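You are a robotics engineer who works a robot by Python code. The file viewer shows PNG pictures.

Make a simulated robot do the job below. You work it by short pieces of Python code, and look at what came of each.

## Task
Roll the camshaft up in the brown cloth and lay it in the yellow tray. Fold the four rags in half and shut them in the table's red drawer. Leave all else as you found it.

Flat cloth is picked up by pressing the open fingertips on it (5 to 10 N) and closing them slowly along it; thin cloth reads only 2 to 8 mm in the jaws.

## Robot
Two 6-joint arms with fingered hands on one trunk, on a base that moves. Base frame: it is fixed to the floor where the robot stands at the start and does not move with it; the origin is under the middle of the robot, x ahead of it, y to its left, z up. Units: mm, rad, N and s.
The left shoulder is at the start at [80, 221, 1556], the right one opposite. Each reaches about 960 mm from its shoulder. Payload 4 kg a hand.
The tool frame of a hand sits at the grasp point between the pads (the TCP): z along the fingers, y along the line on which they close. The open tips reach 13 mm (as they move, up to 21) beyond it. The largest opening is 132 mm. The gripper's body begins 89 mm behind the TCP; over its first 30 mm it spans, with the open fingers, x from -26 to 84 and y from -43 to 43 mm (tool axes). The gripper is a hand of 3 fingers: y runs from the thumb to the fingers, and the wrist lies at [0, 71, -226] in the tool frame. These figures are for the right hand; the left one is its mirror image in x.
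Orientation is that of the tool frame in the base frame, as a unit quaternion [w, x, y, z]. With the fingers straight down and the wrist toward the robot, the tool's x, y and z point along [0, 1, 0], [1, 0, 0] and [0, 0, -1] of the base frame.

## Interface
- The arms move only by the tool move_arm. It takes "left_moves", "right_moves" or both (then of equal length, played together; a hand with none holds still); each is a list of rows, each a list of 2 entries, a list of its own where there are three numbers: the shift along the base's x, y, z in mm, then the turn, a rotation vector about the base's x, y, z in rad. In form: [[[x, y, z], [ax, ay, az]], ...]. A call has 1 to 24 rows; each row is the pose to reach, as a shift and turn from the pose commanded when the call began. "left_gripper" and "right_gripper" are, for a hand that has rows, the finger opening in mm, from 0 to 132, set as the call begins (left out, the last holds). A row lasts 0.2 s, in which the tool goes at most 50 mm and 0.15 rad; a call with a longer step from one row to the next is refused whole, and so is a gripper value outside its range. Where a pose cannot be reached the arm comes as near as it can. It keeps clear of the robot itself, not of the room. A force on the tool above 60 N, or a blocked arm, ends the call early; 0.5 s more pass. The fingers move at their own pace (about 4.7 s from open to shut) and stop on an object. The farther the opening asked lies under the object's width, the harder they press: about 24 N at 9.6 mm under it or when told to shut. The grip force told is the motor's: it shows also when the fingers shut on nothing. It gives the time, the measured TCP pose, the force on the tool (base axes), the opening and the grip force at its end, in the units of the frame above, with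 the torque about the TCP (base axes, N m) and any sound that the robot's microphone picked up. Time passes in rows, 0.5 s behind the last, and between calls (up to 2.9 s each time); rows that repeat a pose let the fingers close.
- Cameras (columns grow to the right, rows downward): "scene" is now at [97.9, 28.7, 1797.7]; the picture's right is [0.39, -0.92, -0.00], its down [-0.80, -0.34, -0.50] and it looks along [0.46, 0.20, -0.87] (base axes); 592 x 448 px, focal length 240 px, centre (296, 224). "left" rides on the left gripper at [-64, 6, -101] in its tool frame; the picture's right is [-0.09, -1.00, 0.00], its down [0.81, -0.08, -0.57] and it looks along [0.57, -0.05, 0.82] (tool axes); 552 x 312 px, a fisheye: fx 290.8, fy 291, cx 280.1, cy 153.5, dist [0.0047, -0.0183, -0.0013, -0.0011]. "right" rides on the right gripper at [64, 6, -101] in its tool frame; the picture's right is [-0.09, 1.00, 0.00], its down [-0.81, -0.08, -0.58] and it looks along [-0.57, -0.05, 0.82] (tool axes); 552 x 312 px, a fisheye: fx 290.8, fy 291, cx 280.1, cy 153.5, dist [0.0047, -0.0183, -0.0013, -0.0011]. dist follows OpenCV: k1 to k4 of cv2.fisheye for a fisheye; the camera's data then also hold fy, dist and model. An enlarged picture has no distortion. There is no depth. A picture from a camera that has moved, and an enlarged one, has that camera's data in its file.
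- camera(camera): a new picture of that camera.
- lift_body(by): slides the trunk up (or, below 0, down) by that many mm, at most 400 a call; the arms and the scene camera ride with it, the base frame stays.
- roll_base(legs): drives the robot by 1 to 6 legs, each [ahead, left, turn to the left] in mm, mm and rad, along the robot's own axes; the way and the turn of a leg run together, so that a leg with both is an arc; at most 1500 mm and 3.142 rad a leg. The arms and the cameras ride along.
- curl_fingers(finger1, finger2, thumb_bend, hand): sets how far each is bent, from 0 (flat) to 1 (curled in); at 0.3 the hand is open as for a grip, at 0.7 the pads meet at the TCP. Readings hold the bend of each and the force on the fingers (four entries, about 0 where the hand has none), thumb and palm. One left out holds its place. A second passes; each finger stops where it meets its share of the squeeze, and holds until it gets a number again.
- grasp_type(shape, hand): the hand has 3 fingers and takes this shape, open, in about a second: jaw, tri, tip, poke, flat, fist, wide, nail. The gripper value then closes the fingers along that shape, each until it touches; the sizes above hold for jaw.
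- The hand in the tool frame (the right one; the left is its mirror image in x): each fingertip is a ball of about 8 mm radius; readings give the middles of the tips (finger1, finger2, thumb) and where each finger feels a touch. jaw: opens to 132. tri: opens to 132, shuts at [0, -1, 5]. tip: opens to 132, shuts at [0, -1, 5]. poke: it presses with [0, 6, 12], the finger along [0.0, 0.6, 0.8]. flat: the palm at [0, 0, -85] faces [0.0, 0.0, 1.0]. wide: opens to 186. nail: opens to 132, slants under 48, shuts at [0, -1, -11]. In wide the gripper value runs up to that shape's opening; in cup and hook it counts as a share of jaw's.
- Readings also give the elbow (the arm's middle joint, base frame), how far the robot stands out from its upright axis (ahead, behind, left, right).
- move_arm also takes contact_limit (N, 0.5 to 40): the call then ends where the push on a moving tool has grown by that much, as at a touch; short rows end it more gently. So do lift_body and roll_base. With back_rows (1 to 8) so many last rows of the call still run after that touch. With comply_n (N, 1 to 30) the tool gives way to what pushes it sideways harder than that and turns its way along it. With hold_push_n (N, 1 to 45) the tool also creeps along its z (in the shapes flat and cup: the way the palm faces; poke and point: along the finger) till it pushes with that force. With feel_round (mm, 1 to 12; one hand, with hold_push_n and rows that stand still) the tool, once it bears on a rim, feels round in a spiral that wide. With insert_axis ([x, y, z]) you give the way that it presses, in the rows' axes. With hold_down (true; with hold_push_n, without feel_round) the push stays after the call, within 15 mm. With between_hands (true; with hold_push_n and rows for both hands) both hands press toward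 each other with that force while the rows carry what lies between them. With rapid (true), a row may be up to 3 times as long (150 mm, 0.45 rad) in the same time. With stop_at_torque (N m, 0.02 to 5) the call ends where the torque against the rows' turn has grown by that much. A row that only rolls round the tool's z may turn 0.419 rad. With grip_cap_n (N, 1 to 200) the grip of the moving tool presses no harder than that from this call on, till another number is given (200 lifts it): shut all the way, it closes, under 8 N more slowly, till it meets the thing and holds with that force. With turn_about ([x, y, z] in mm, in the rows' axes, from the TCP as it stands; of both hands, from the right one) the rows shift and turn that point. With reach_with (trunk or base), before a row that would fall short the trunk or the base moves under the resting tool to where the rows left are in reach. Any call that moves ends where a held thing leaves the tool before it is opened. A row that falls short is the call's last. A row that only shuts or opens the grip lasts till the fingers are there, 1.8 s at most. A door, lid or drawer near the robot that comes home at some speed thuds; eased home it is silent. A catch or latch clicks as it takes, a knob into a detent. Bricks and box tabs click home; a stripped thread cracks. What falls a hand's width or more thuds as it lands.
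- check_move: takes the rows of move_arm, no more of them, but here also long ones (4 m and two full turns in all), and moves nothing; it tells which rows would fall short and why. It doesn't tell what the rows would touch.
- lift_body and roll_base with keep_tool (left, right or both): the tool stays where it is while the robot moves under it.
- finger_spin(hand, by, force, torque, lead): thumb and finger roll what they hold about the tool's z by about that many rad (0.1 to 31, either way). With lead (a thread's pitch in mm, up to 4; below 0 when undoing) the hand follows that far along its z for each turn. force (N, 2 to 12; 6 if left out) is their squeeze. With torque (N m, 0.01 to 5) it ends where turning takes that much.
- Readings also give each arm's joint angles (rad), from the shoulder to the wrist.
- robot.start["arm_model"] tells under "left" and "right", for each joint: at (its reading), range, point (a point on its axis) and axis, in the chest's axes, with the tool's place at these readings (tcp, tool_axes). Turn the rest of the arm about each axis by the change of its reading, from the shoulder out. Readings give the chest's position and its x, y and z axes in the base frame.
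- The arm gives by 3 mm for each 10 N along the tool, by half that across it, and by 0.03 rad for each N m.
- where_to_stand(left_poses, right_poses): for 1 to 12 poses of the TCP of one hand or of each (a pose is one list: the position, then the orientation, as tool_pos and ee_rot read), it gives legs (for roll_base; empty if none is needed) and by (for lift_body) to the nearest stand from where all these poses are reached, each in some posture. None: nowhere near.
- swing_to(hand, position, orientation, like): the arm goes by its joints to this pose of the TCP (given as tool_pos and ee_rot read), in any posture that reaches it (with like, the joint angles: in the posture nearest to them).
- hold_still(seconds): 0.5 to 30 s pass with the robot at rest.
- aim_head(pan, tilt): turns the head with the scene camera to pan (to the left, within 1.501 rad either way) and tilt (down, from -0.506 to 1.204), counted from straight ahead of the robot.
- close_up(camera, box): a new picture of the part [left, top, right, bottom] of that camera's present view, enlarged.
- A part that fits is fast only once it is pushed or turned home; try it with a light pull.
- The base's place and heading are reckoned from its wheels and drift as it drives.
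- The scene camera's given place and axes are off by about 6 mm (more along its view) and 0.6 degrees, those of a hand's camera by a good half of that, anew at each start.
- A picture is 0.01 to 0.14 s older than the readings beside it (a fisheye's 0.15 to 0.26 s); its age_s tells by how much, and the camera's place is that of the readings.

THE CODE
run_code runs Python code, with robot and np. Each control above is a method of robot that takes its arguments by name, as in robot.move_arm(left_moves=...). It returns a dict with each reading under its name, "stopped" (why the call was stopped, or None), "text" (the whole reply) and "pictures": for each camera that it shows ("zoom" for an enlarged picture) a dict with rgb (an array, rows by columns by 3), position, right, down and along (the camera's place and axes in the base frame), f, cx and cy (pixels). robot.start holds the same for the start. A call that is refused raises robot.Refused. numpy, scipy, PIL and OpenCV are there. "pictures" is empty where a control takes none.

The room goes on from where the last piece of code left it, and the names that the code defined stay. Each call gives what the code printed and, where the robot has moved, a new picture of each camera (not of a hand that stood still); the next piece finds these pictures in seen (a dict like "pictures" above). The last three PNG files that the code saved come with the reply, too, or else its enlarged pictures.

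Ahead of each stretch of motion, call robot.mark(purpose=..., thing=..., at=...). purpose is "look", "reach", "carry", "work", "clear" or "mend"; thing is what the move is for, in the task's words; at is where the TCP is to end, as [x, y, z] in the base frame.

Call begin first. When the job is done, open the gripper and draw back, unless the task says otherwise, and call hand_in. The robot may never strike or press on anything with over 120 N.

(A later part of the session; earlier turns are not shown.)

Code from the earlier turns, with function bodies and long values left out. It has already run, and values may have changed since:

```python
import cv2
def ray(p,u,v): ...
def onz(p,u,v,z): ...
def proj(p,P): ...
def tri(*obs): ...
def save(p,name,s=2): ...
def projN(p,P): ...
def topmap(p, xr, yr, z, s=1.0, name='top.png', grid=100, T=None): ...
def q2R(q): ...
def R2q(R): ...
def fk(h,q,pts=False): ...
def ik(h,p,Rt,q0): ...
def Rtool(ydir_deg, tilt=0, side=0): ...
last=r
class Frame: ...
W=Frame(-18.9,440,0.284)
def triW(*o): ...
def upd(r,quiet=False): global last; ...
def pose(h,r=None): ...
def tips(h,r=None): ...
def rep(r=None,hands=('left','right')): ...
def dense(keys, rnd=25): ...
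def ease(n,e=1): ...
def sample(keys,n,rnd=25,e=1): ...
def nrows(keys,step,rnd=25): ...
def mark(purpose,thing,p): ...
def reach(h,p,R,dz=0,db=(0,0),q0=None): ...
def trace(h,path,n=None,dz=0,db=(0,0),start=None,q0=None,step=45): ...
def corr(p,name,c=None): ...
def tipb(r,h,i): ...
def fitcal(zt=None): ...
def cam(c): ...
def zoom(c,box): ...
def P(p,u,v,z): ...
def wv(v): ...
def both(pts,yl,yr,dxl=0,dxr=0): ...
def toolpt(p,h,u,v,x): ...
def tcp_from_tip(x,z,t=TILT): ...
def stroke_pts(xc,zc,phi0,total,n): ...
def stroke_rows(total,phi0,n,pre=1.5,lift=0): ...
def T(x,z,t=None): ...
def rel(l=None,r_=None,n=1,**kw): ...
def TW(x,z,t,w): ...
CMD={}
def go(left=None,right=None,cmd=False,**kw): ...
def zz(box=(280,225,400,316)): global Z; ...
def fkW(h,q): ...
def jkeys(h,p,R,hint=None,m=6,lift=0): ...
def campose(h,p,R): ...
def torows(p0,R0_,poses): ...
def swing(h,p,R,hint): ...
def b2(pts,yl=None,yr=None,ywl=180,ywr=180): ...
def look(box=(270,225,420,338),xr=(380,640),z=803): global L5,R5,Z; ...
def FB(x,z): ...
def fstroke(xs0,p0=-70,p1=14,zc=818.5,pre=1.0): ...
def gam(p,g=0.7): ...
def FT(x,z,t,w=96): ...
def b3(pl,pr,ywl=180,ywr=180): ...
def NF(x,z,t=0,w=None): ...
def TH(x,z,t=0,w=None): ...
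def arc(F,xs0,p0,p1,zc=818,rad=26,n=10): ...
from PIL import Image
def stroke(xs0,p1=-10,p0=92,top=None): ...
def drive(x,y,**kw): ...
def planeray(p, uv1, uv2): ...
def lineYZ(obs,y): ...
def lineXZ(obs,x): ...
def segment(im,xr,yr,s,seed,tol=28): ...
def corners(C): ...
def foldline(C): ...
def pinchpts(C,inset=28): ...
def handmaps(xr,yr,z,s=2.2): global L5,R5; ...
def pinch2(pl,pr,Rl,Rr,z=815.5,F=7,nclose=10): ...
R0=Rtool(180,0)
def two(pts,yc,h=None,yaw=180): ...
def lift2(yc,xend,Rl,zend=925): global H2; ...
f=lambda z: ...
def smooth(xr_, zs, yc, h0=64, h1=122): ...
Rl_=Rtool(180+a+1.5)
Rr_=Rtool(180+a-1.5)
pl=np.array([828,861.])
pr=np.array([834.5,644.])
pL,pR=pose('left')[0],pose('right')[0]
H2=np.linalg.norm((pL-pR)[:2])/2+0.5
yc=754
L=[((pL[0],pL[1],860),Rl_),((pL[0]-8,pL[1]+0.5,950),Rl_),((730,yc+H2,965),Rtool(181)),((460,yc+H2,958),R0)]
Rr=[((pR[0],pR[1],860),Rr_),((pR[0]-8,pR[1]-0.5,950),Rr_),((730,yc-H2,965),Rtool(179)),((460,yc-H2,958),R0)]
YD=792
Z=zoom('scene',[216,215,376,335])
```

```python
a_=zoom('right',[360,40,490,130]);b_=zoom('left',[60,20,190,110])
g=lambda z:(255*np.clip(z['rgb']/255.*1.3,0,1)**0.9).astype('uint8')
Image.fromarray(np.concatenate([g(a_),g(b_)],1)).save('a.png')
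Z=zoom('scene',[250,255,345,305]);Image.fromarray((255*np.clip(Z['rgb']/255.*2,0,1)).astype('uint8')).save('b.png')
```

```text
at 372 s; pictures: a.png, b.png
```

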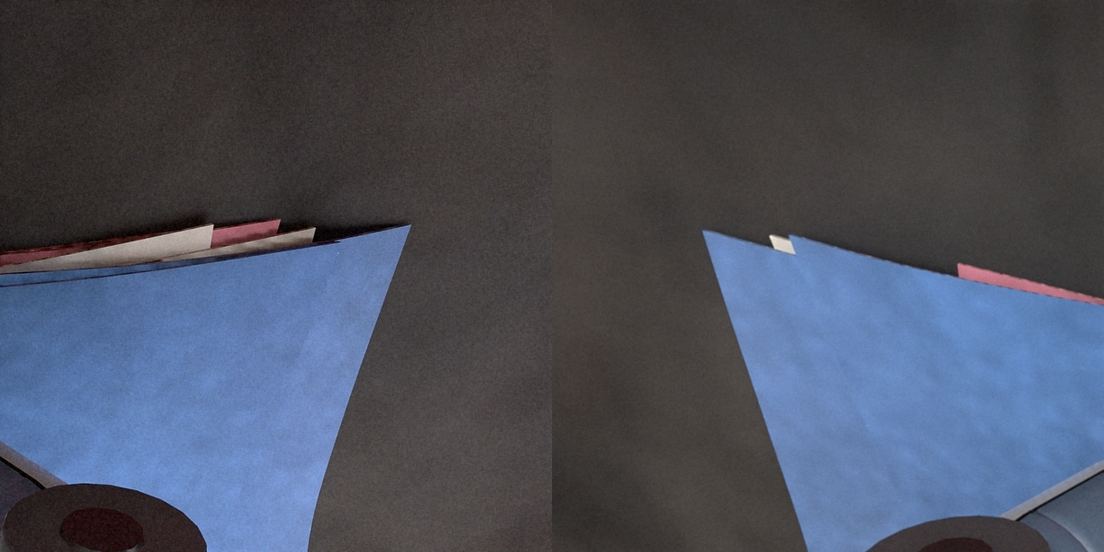

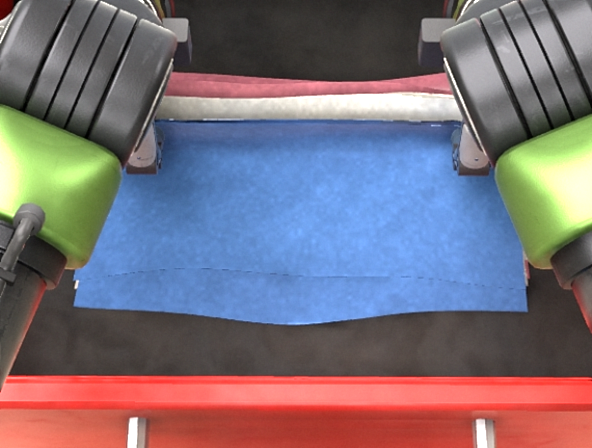

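```python
mark('work','blue rag',(255,792,682))
r=go(**two([(262,683,0),(254,682,0)],YD,H2-0.5),cmd=True,n=5,rnd=3)
a_=zoom('right',[230,40,490,160]);b_=zoom('left',[60,20,320,140])
Image.fromarray(np.concatenate([g(a_),g(b_)],1)).save('a.png')
Z=zoom('scene',[250,255,345,305]);Image.fromarray((255*np.clip(Z['rgb']/255.*2,0,1)).astype('uint8')).save('b.png')
```

```text
t 372.9 stopped None chest z 1307.7
  left [254.1 899.1 683.4] z [ 0.  0. -1.] y [-1. -0. -0.] F [-0.  -0.8  2.9] w 0.0 gf 24.0 ff [0.0, 0.0, 0.0, 0.0, 0.1, 0.0]
  right [253.6 685.1 682.8] z [-0.  0. -1.] y [-1.  0.  0.] F [1.1 1.3 0.9] w 0.0 gf 24.1 ff [0.0, 0.0, 0.1, 0.0, 0.1, 0.0]
  > left joints allow a turn about the tool's z of: [0.175, -1.745]
  > right joints allow a turn about the tool's z of: [1.745, -0.175]
at 373 s; pictures: scene, right, left, a.png, b.png
```

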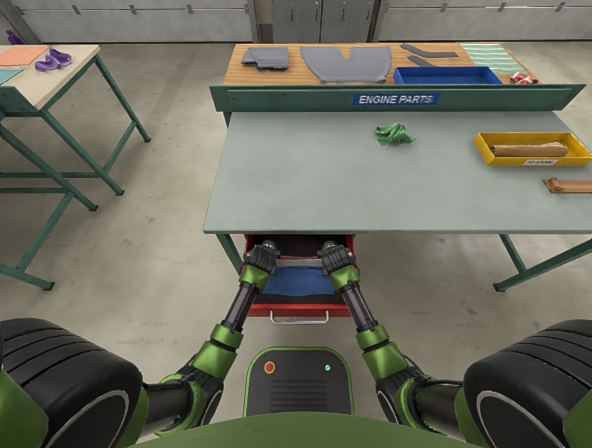

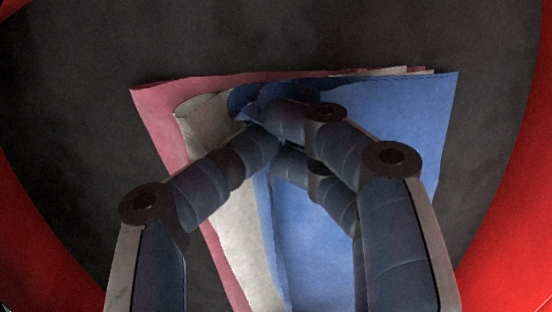

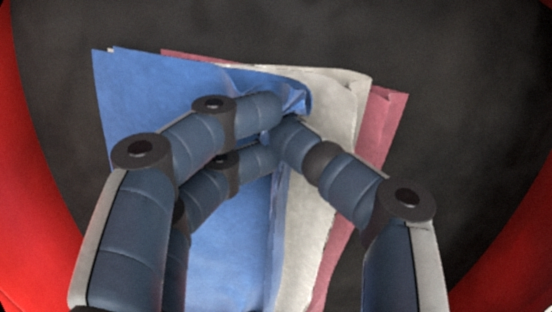

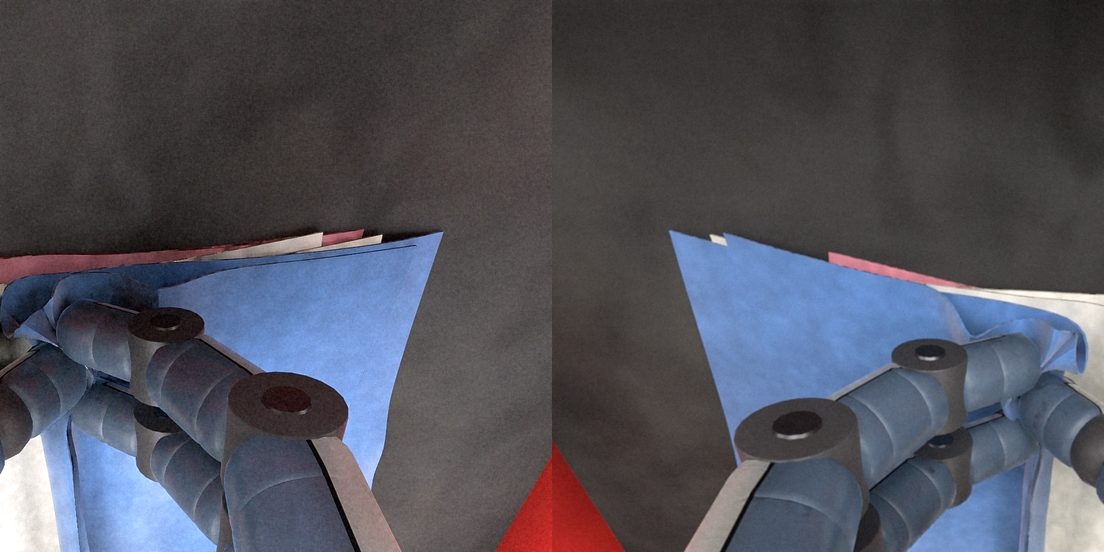

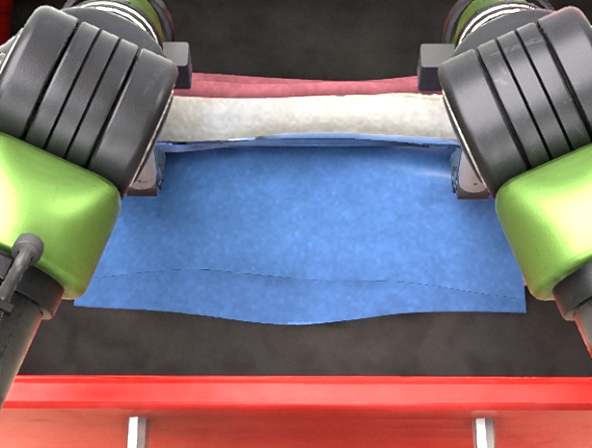

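```python
mark('clear','blue rag',(268,792,800))
r=go(**two([(258,686,0),(266,688,0)],YD,H2-1),cmd=True,n=3,rnd=3,quiet=True)
r=go(**two([(286,688,0)],YD,H2-1),cmd=True,n=6,lg=30,rg=30,e=0,quiet=True)
r=go(**two([(292,700,0),(286,722,0),(272,745,0),(270,800,0)],YD,H2-1),cmd=True,step=22,rnd=10,lg=44,rg=44)
iL,iR=handmaps((80,380),(620,960),665,2)
Z=zoom('scene',[250,245,345,310]);Image.fromarray((255*np.clip(Z['rgb']/255.*1.8,0,1)).astype('uint8')).save('c.png')
a_=zoom('right',[185,0,425,110]);b_=zoom('left',[135,0,375,110])
Image.fromarray(np.concatenate([g(a_),g(b_)],1)).save('a.png')
```

```text
t 378.0 stopped None chest z 1307.7
  left [269.4 898.9 800.3] z [ 0.  0. -1.] y [-1. -0. -0.] F [-0.7  0.8  0.4] w 43.6 gf 0.2 ff [0.0, 0.0, 0.0, 0.0, 0.0, 0.1]
  right [269.5 684.7 800. ] z [-0.  0. -1.] y [-1.  0.  0.] F [-0.2  0.2 -0.6] w 43.6 gf 0.1 ff [0.1, 0.0, 0.0, 0.0, 0.0, 0.0]
  > left joints allow a turn about the tool's z of: [0.0, -1.396]
  > right joints allow a turn about the tool's z of: [1.222, -0.175]
at 378 s; pictures: scene, right, left, b.png, c.png, a.png
```

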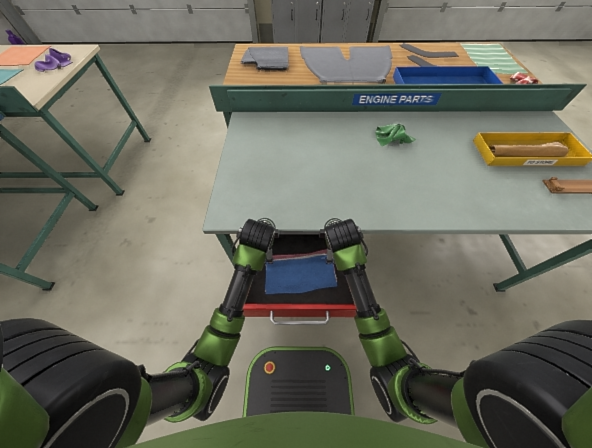

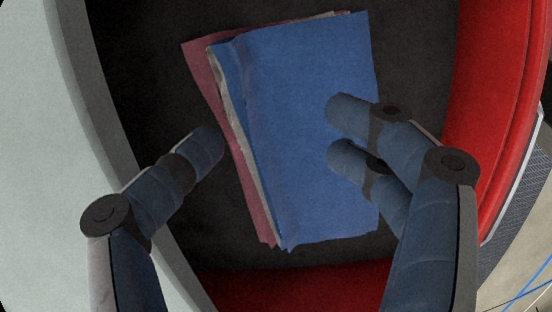

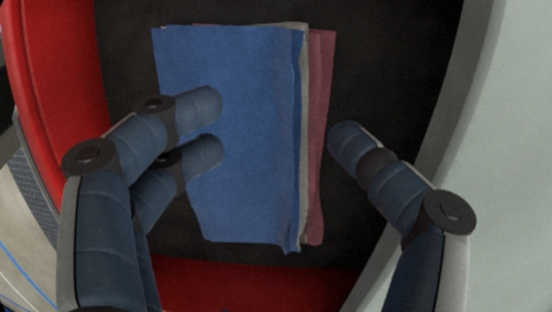

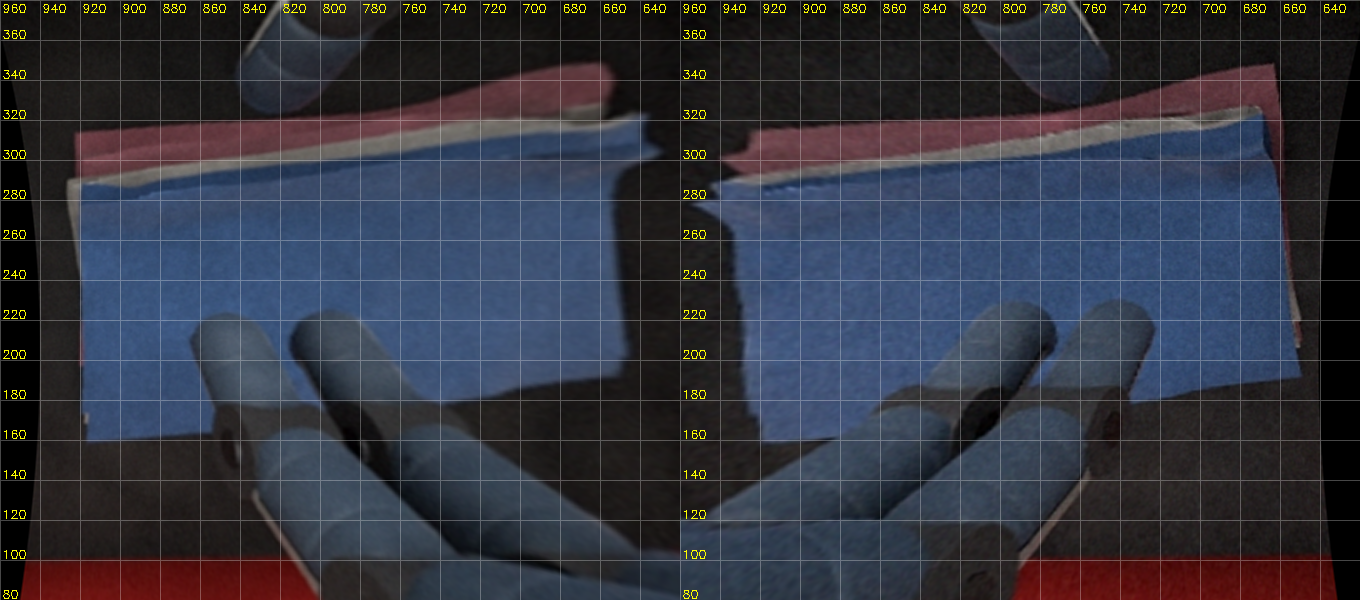

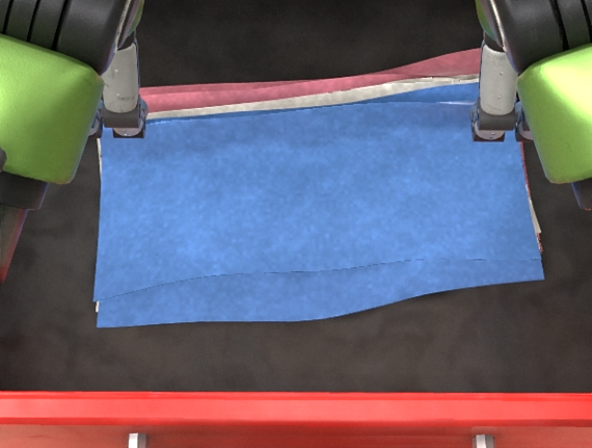

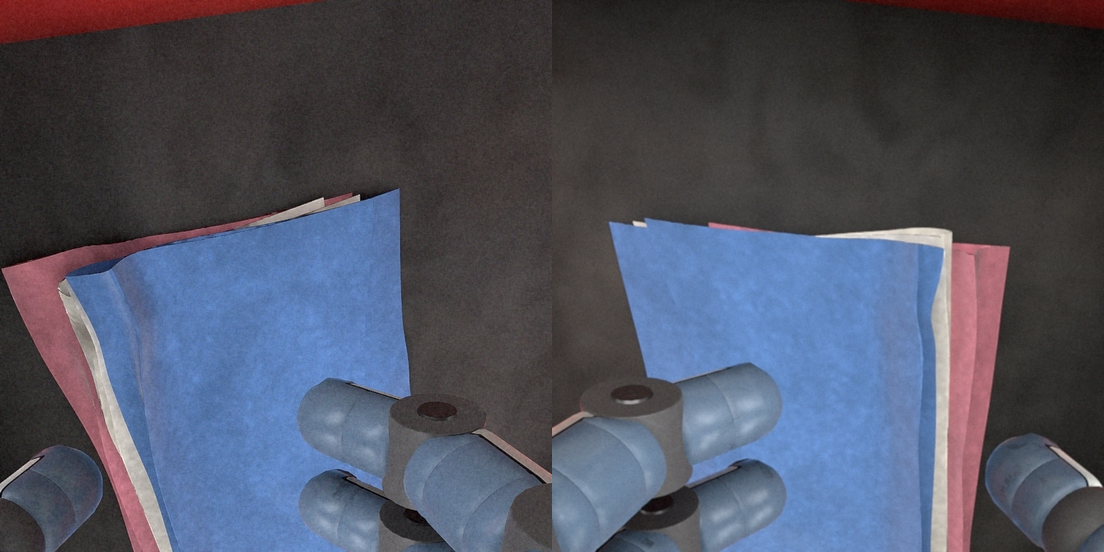

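```python
mark('reach','green rag',(600,330,930))
r=go(**two([(262,850,0),(215,925,0)],790,109),cmd=True,step=42,rnd=30,quiet=True)
ch=W.w(last['chest position']);h=last['robot x, y, heading'][2]-0.284
def legs_to(pts):
    p=W.w(last['chest position'])[:2];h=last['robot x, y, heading'][2]-0.284;c,s=np.cos(h),np.sin(h);o=[]
    for q in pts:
        d=np.array(q)-p;o.append([float(c*d[0]+s*d[1]),float(-s*d[0]+c*d[1]),0]);p=np.array(q,float)
    return o
upd(robot.roll_base(legs=legs_to([(-10,345),(150,335)])))
for k in ('left','right'): CMD[k]=pose(k)
print(W.w(last['chest position']),last['robot x, y, heading'])
ZG=zoom('scene',[260,130,340,190]);Image.fromarray(ZG['rgb']).save('a.png')
```

```text
t 384.3 stopped None chest z 1307.8
  left [569.8 445.4 925.6] z [ 0.  0. -1.] y [-1.   -0.01 -0.  ] F [-0.2  1.2  0.3] w 43.6 gf 0.0 ff [0.0, 0.1, 0.1, 0.0, 0.1, 0.0]
  right [570.6 227.1 925.2] z [-0.  0. -1.] y [-1. -0.  0.] F [ 0.3  0.1 -0.5] w 43.6 gf 0.2 ff [0.1, 0.1, 0.1, 0.1, 0.0, 0.0]
[ 148.601  332.793 1307.8  ] [29.4, 800.3, 0.302]
at 384 s; pictures: scene, right, left, a.png
```

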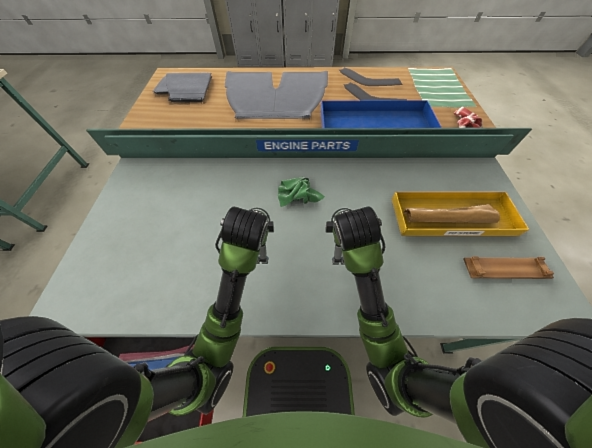

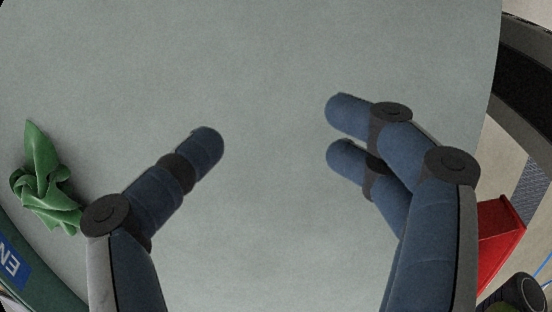

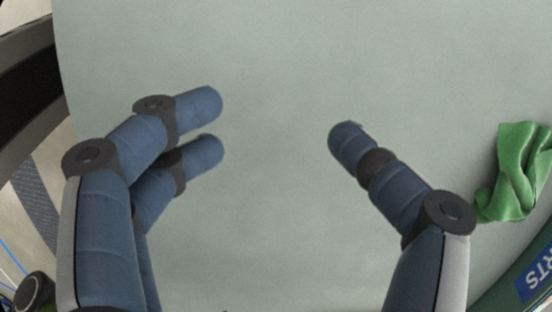

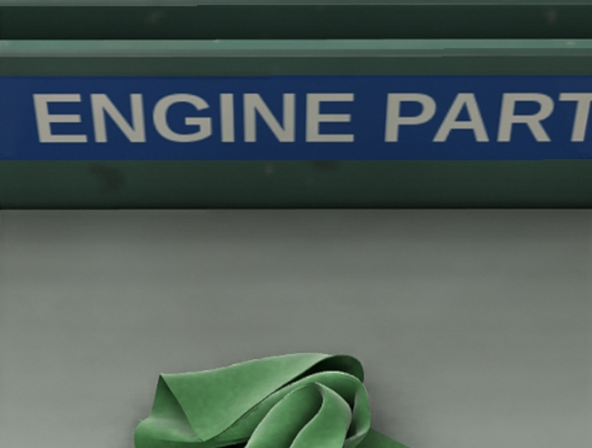

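```python
ZG=zoom('scene',[266,166,334,217]);ZL=zoom('left',[452,110,552,230]);ZR=zoom('right',[0,110,100,245])
def up(z,s=1.8,gm=0.75):
    im=(255*(z['rgb']/255.)**gm).astype('uint8');return cv2.resize(im,None,fx=s,fy=s,interpolation=cv2.INTER_CUBIC)
Image.fromarray(up(ZG,2)).save('a.png')
Image.fromarray(np.concatenate([np.rot90(up(ZL,1.3),1),np.rot90(up(ZR,1.3),-1)],1)).save('b.png')
topmap(ZG,(780,1000),(200,460),803,3.5,'c.png',T=W.b,grid=20);
```

```text
at 384 s; pictures: a.png, b.png, c.png
```

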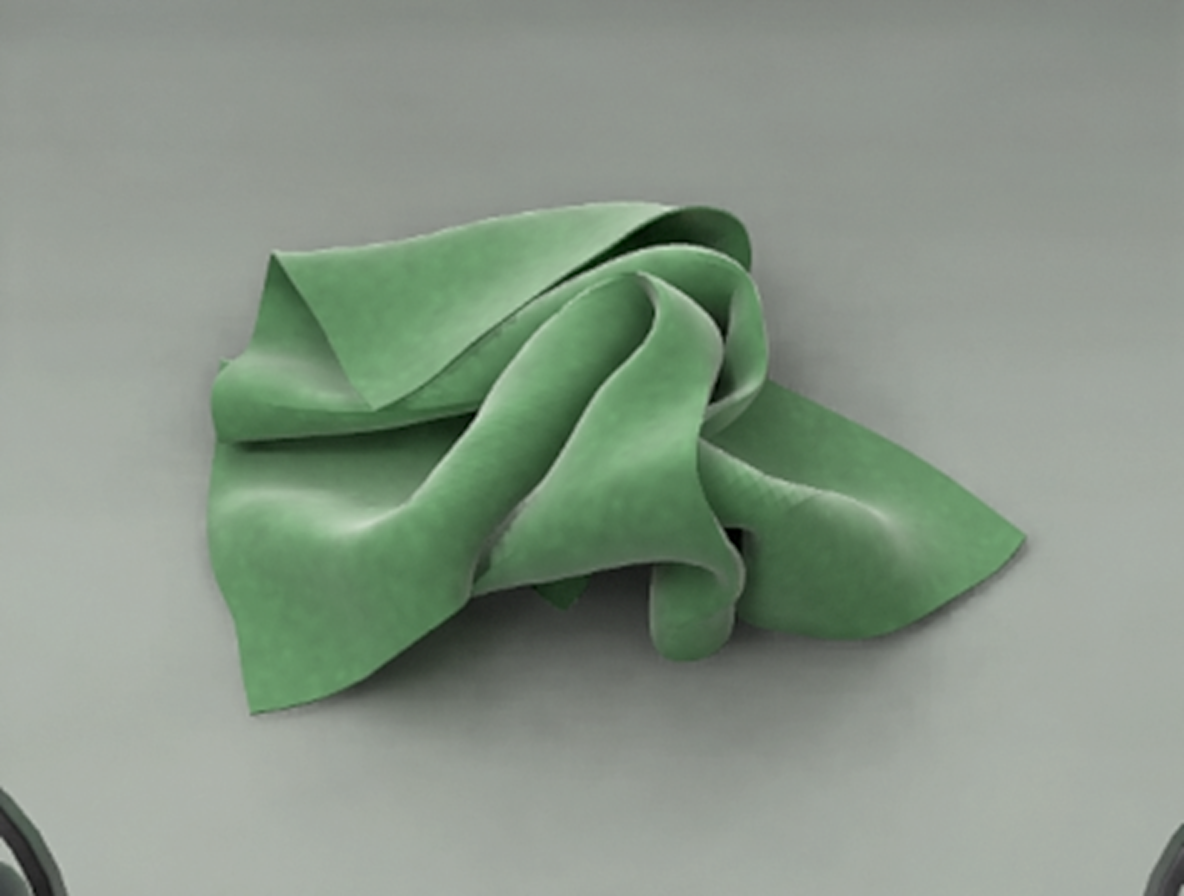

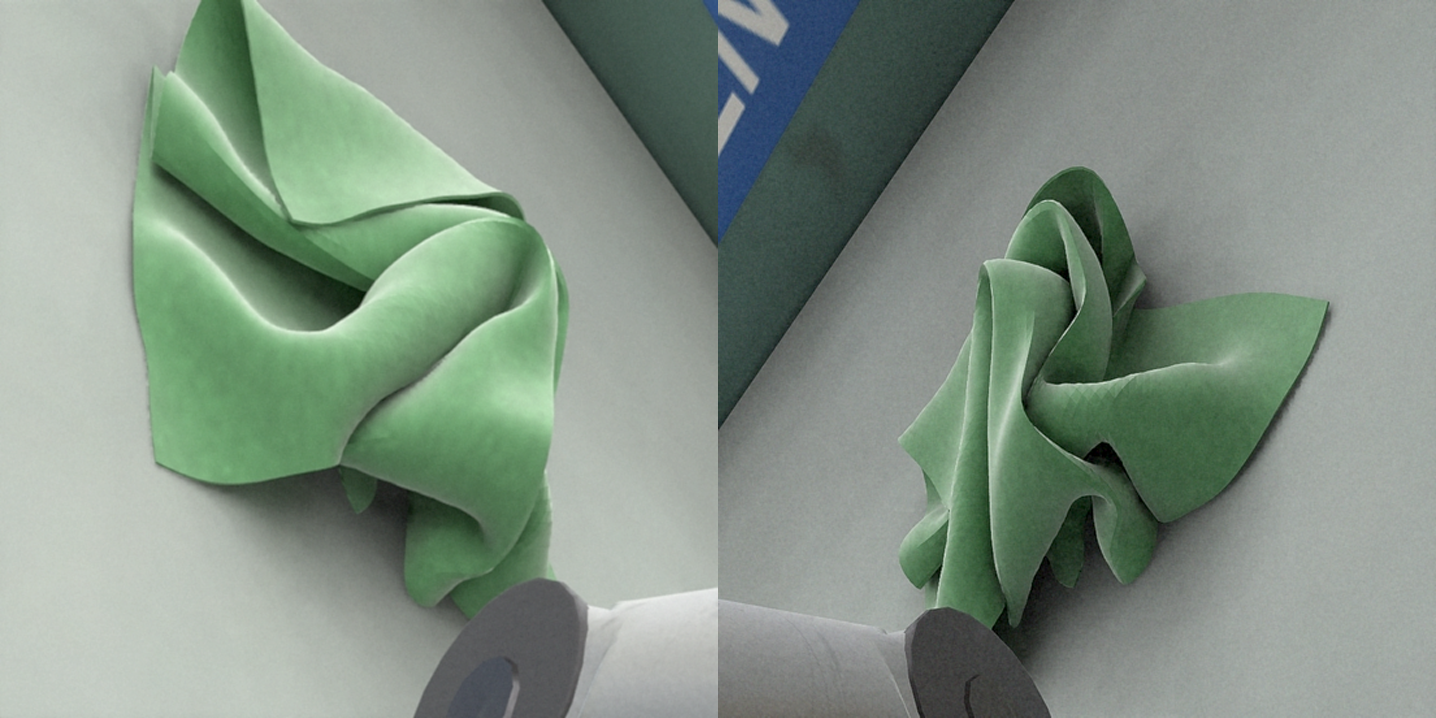

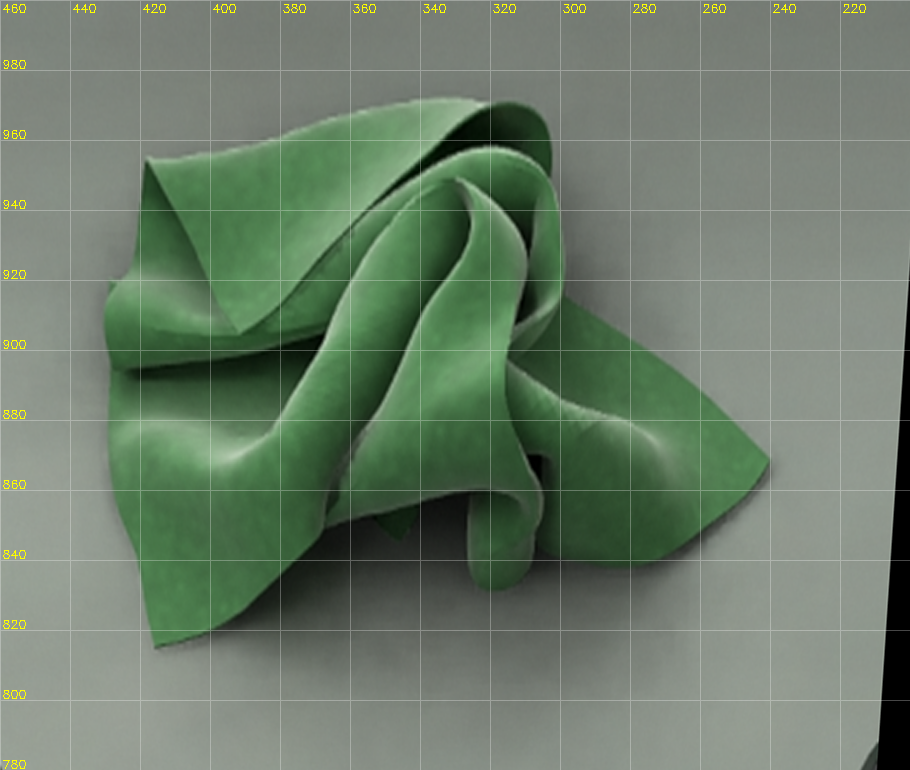

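```python
pl=np.array([836,403.]);pr=np.array([868,268.]);Rl_=Rtool(180);Rr_=Rtool(183)
ch=W.w(last['chest position'])
for z in (1000,1040,1070,1090):
    print(z,[x for x in range(600,1000,20) if reach('left',(x,333+113,z),R0)[1]<1][::1][:1],[x for x in range(600,1000,20) if reach('left',(x,333+113,z),R0)[1]<1][-1:])
mark('reach','green rag',(852,335,815))
r=go(left=[((770,412,900),Rl_),((*pl,858),Rl_)],right=[((800,258,900),Rr_),((*pr,858),Rr_)],cmd=True,lg=36,rg=38,rnd=40)
iL,iR=handmaps((770,1010),(200,470),803,2.5)
```

```text
1000 [600] [980]
1040 [640] [980]
1070 [880] [980]
1090 [920] [980]
t 386.8 stopped None chest z 1307.8
  left [836.2 403.2 857.9] z [ 0.  0. -1.] y [-1.  0. -0.] F [-0.4  0.7  0.3] w 36.3 gf 0.0 ff [0.0, 0.0, 0.1, 0.0, 0.0, 0.1]
  right [868.  267.8 857.7] z [-0. -0. -1.] y [-1.   -0.05  0.  ] F [-0.  1.  0.] w 38.9 gf 0.1 ff [0.0, 0.0, 0.0, 0.0, 0.0, 0.0]
  > left joints allow a turn about the tool's z of: [0.0, -0.873]
  > right joints allow a turn about the tool's z of: [1.745, 0.0]
at 387 s; pictures: scene, right, left, b.png
```

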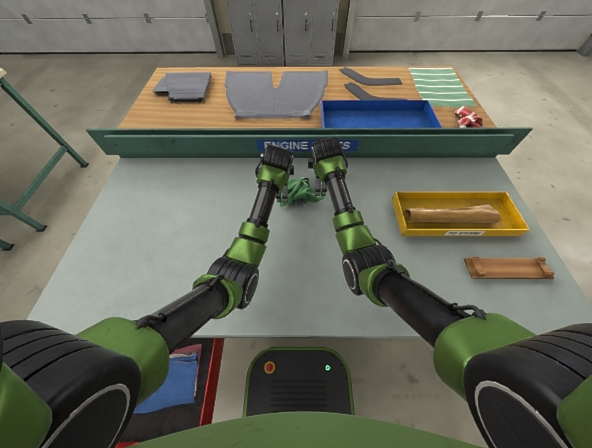

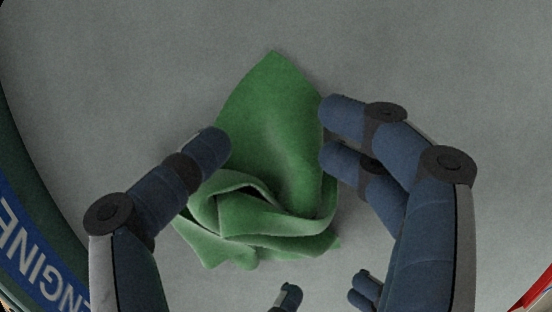

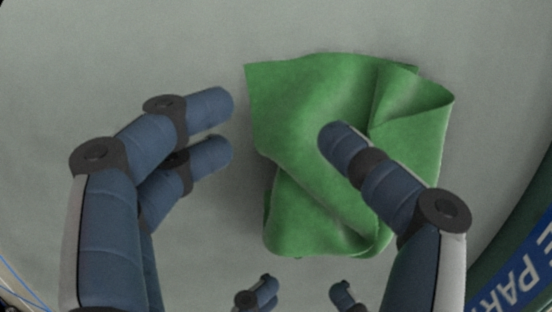

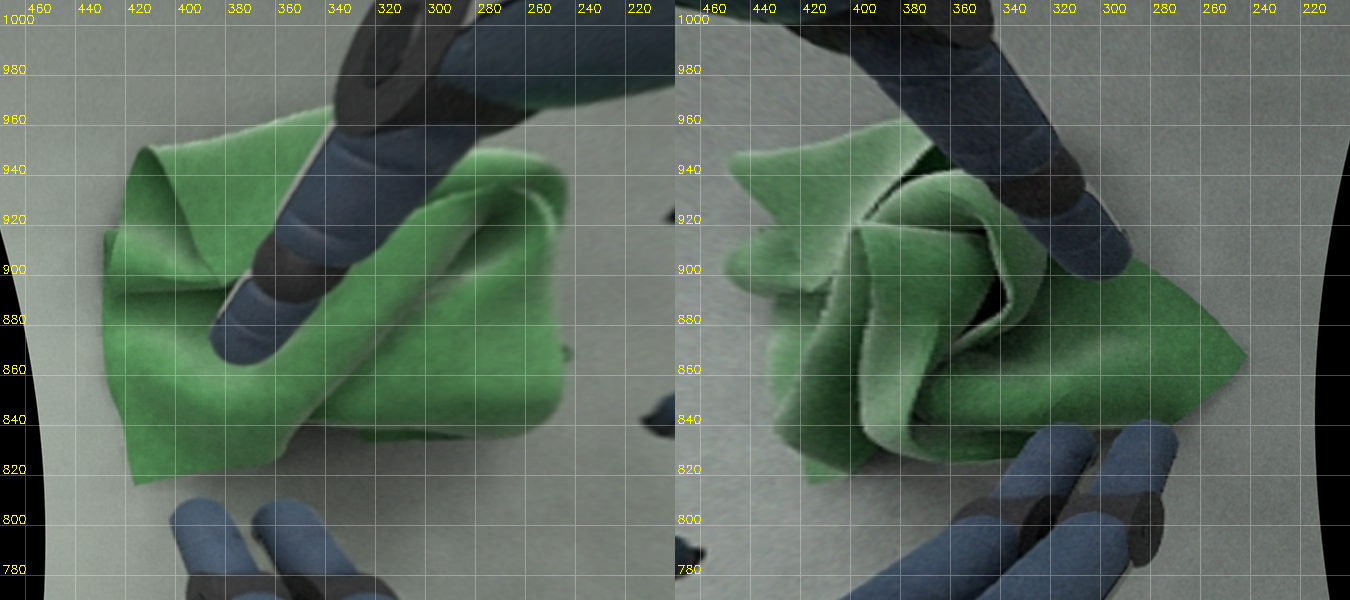

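```python
pl=np.array([846,402.5]);pr=np.array([866.5,271.5])
mark('work','green rag',(856,337,815))
r=pinch2(pl,pr,Rl_,Rr_,F=6,nclose=7)
iL,iR=handmaps((770,1010),(200,470),803,2.5)
```

```text
t 389.5 stopped None chest z 1307.9
  left [846.6 402.3 814.7] z [ 0.  0. -1.] y [-1.  0. -0.] F [-0.6  1.2  5.9] w 36.5 gf 0.1 ff [0.0, 1.7, 0.0, 0.0, 0.1, 0.0]
  right [867.3 271.2 814.9] z [-0. -0. -1.] y [-1.   -0.05  0.  ] F [-0.5  0.6  6.1] w 38.1 gf 0.0 ff [0.0, 0.0, 0.0, 0.0, 1.6, 0.0]
  > left joints allow a turn about the tool's z of: [0.0, -0.698]
  > right joints allow a turn about the tool's z of: [1.047, 0.0]
t 393.3 stopped None chest z 1307.8
  left [846.9 402.2 815.3] z [ 0.  0. -1.] y [-1.  0. -0.] F [0.3 1.1 6. ] w 0.0 gf 24.0 ff [0.1, 0.1, 0.1, 0.0, 0.1, 0.0]
  right [867.6 271.6 814.9] z [-0. -0. -1.] y [-1.   -0.05  0.  ] F [-0.3 -0.3  5.8] w 0.0 gf 23.8 ff [0.0, 0.0, 0.0, 0.1, 0.0, 0.0]
  > left joints allow a turn about the tool's z of: [0.0, -0.698]
  > right joints allow a turn about the tool's z of: [1.047, 0.0]
at 393 s; pictures: scene, right, left, b.png
```

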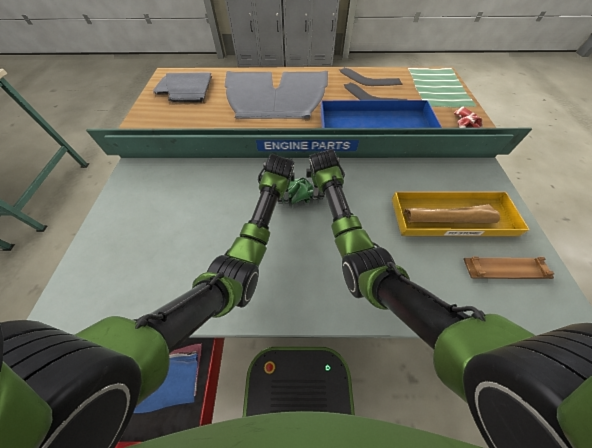

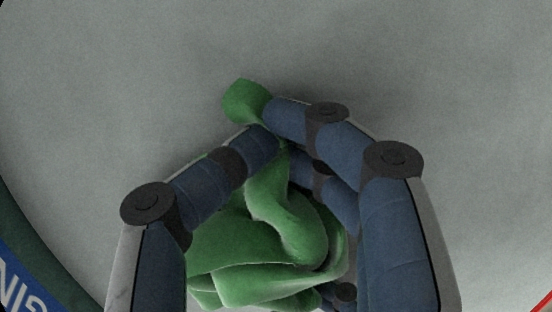

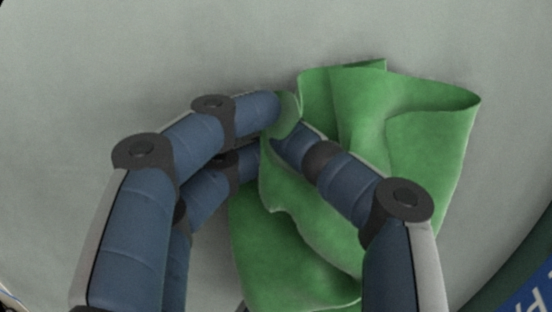

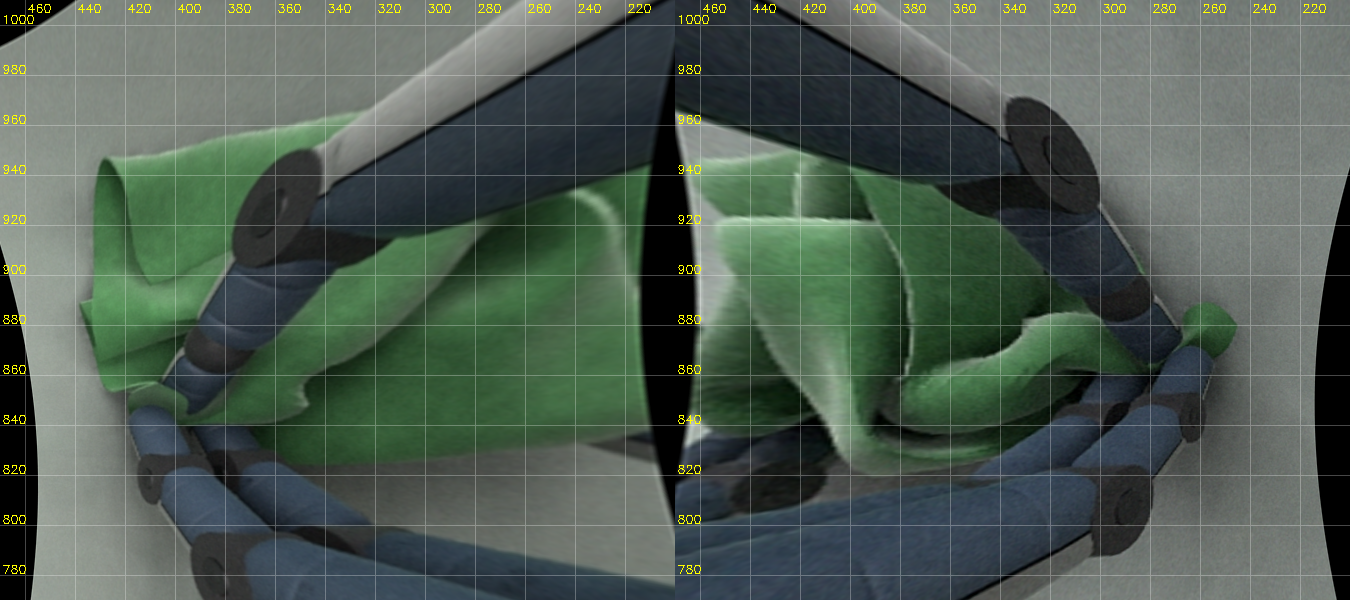

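```python
mark('work','green rag',(850,335,1050))
Rt=Rtool(180,-15)
r=go(left=[((848,408,860),Rl_),((850,432,950),Rtool(180,-8)),((850,437,1045),Rt)],right=[((866,266,860),Rr_),((855,240,950),Rtool(180,-8)),((850,233,1045),Rt)],cmd=True,step=20,rnd=30)
Z=zoom('scene',[240,110,360,215]);Image.fromarray(up(Z,1.5)).save('a.png')
```

```text
t 396.5 stopped None chest z 1307.7
  left [ 849.3  437.  1042.2] z [ 0.25 -0.   -0.97] y [-0.97  0.   -0.25] F [-0.3  0.2  0.2] w 0.0 gf 24.6 ff [0.0, 0.1, 0.0, 0.1, 0.0, 0.0]
  right [ 849.6  232.7 1041.6] z [ 0.26  0.   -0.97] y [-0.97 -0.01 -0.26] F [ 0.3  0.6 -1.5] w 0.0 gf 24.2 ff [0.0, 0.0, 0.0, 0.1, 0.0, 0.0]
  > left joints allow a turn about the tool's z of: [0.0, -1.396]
  > right joints allow a turn about the tool's z of: [1.396, 0.0]
at 397 s; pictures: scene, right, left, a.png
```

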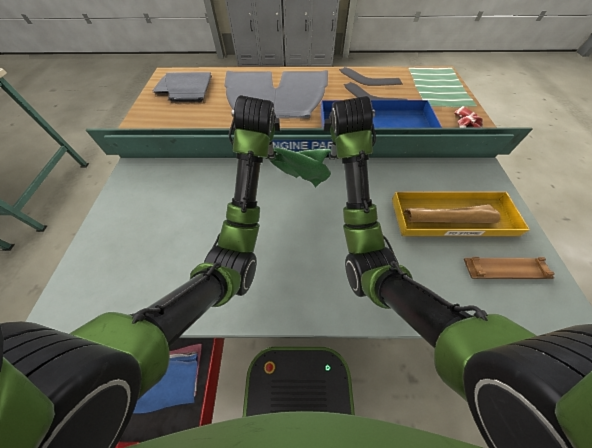

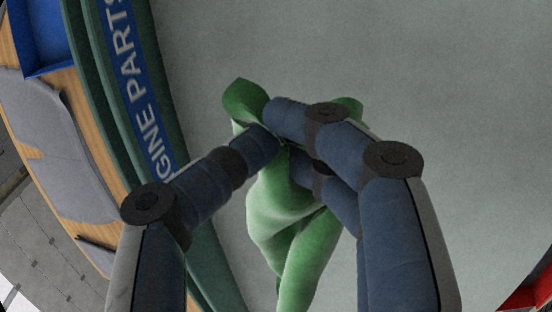

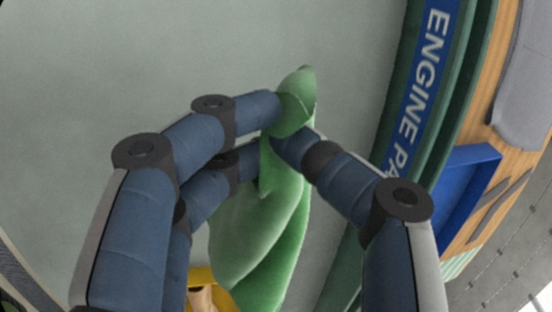

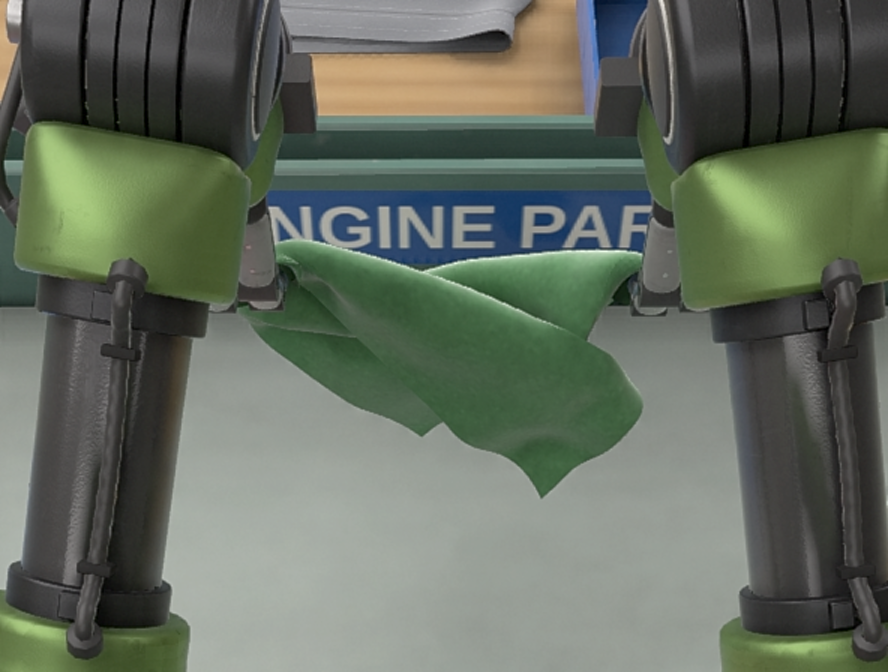

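```python
RtL=Rtool(187,-15);RtR=Rtool(174,-15)
r=go(left=[((840,335+148,1030),RtL)],right=[((840,335-148,1030),RtR)],cmd=True,n=6)
Z=zoom('scene',[230,110,370,215]);Image.fromarray(up(Z,1.5)).save('a.png')
L5=cam('left');R5=cam('right')
```

```text
t 398.5 stopped None chest z 1307.7
  left [ 839.7  482.7 1027.3] z [ 0.25  0.03 -0.97] y [-0.96 -0.12 -0.25] F [-0.4 -1.6  0.2] w 0.0 gf 24.0 ff [0.0, 0.0, 0.1, 0.0, 0.0, 0.0]
  right [ 839.7  187.1 1026.6] z [ 0.26 -0.02 -0.97] y [-0.96  0.09 -0.26] F [ 1.1  3.  -0.6] w 0.0 gf 24.1 ff [0.0, 0.1, 0.1, 0.1, 0.1, 0.0]
  > left joints allow a turn about the tool's z of: [0.0, -1.396]
  > right joints allow a turn about the tool's z of: [1.396, 0.0]
at 400 s; pictures: scene, right, left, a.png
```

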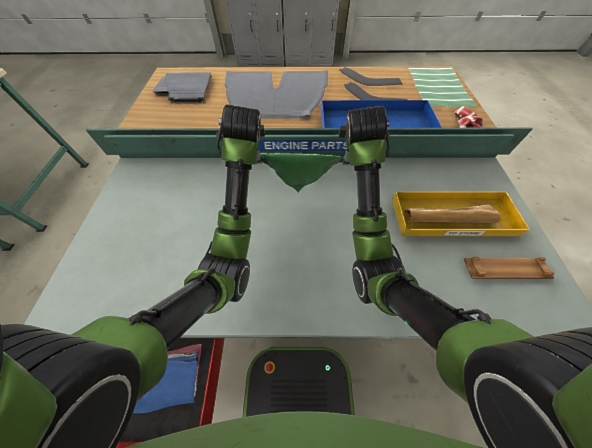

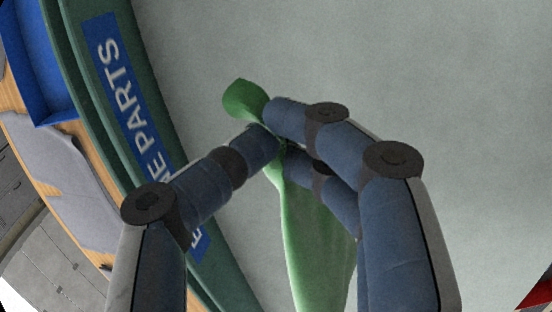

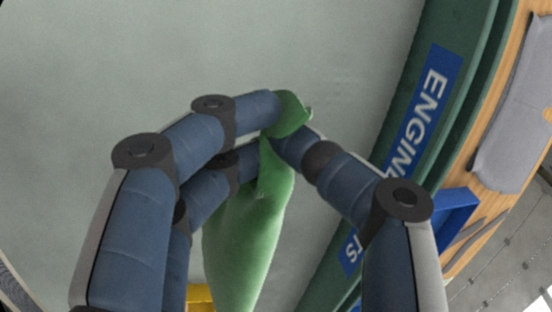

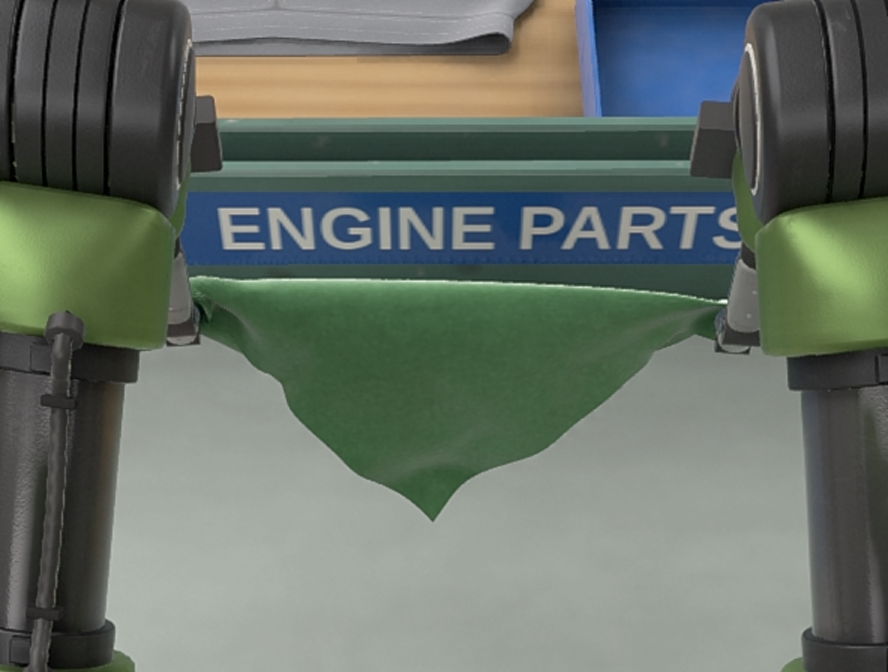

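```python
for z in (840,850,860,870,880,890): 
    p=P(Z,432/1.5,520/1.5,z);print(np.round(p),round(np.linalg.norm(p-[840,335,1028])))
a_=zoom('left',[150,60,400,310]);b_=zoom('right',[170,60,420,310])
Image.fromarray(np.concatenate([up(a_,1.2),up(b_,1.2)],1)).save('a.png')
for q in [(840,335,850),(780,335,860),(900,335,860)]:
    print(q,np.round(proj(L5,W.b(np.array(q,float)))),np.round(proj(R5,W.b(np.array(q,float)))))
```

```text
[862. 347. 840.] 190
[854. 347. 850.] 179
[845. 347. 860.] 169
[837. 347. 870.] 158
[828. 347. 880.] 149
[820. 346. 890.] 140
(840, 335, 850) [215. 165.] [337. 166.]
(780, 335, 860) [164. 169.] [388. 172.]
(900, 335, 860) [266. 171.] [287. 171.]
at 401 s; pictures: a.png
```

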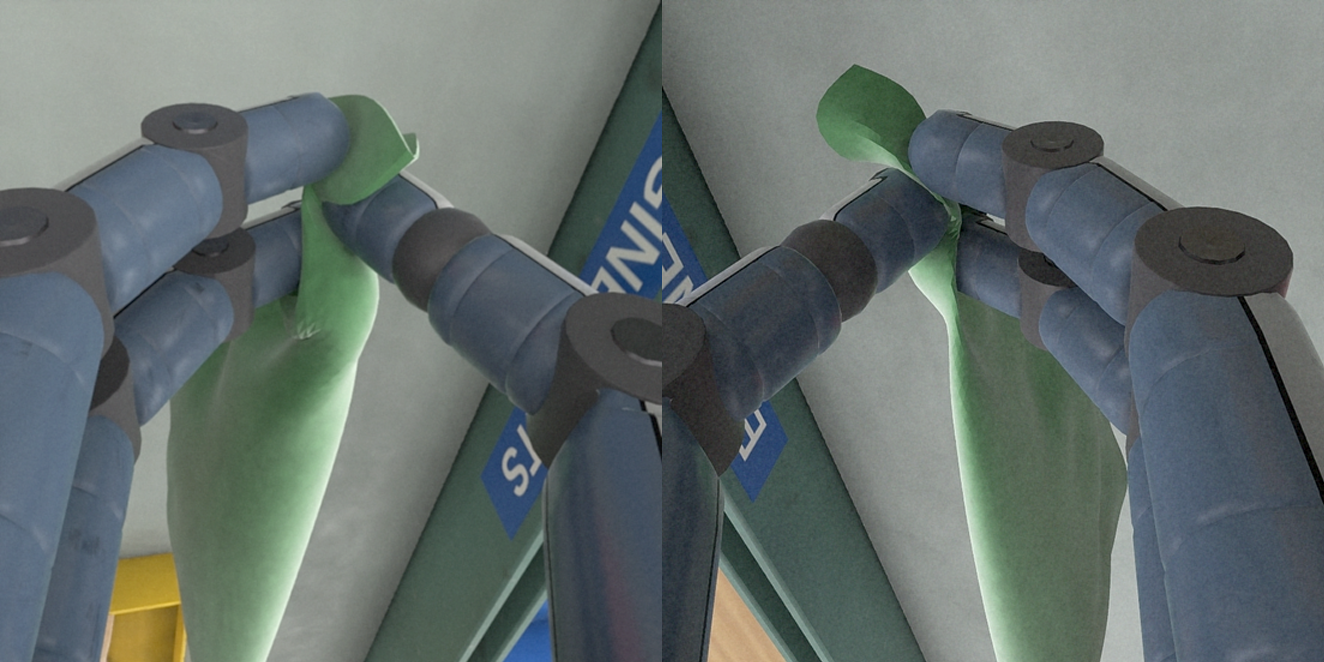

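```python
CG=np.array([685,335.])
def diag(c,ang,z,h=147.5,t=-10,yl=None,yr=None):
    u=np.array([-np.sin(np.radians(ang)),np.cos(np.radians(ang))])
    return ((*(c+h*u),z),Rtool(187+ang*0.7 if yl is None else yl,t)),((*(c-h*u),z),Rtool(174+ang*0.15 if yr is None else yr,t))
ks=[diag(np.array([840,335.])+(CG-[840,335])*s,45*s,1030-30*s,h=147.5-4*s,t=-15+5*s) for s in (0.25,0.5,0.75,1)]
mark('work','green rag',(*CG,820))
r=go(left=[k[0] for k in ks],right=[k[1] for k in ks],cmd=True,step=30,rnd=20)
Z=zoom('scene',[235,150,365,260]);Image.fromarray(up(Z,1.6)).save('a.png')
L5=cam('left');R5=cam('right')
```

```text
t 403.2 stopped None chest z 1307.7
  left [583.4 437.  996.8] z [ 0.13  0.1  -0.99] y [-0.77 -0.61 -0.17] F [ 1.2 -0.4  0.6] w 0.0 gf 23.7 ff [0.0, 0.1, 0.0, 0.0, 0.0, 0.0]
  right [785.7 233.2 996.4] z [ 0.17  0.01 -0.98] y [-0.98 -0.02 -0.17] F [-0.9  1.6 -1.2] w 0.0 gf 24.1 ff [0.1, 0.0, 0.0, 0.0, 0.1, 0.1]
  > left joints allow a turn about the tool's z of: [0.698, 0.0]
  > right joints allow a turn about the tool's z of: [1.222, 0.0]
at 403 s; pictures: scene, right, left, a.png
```

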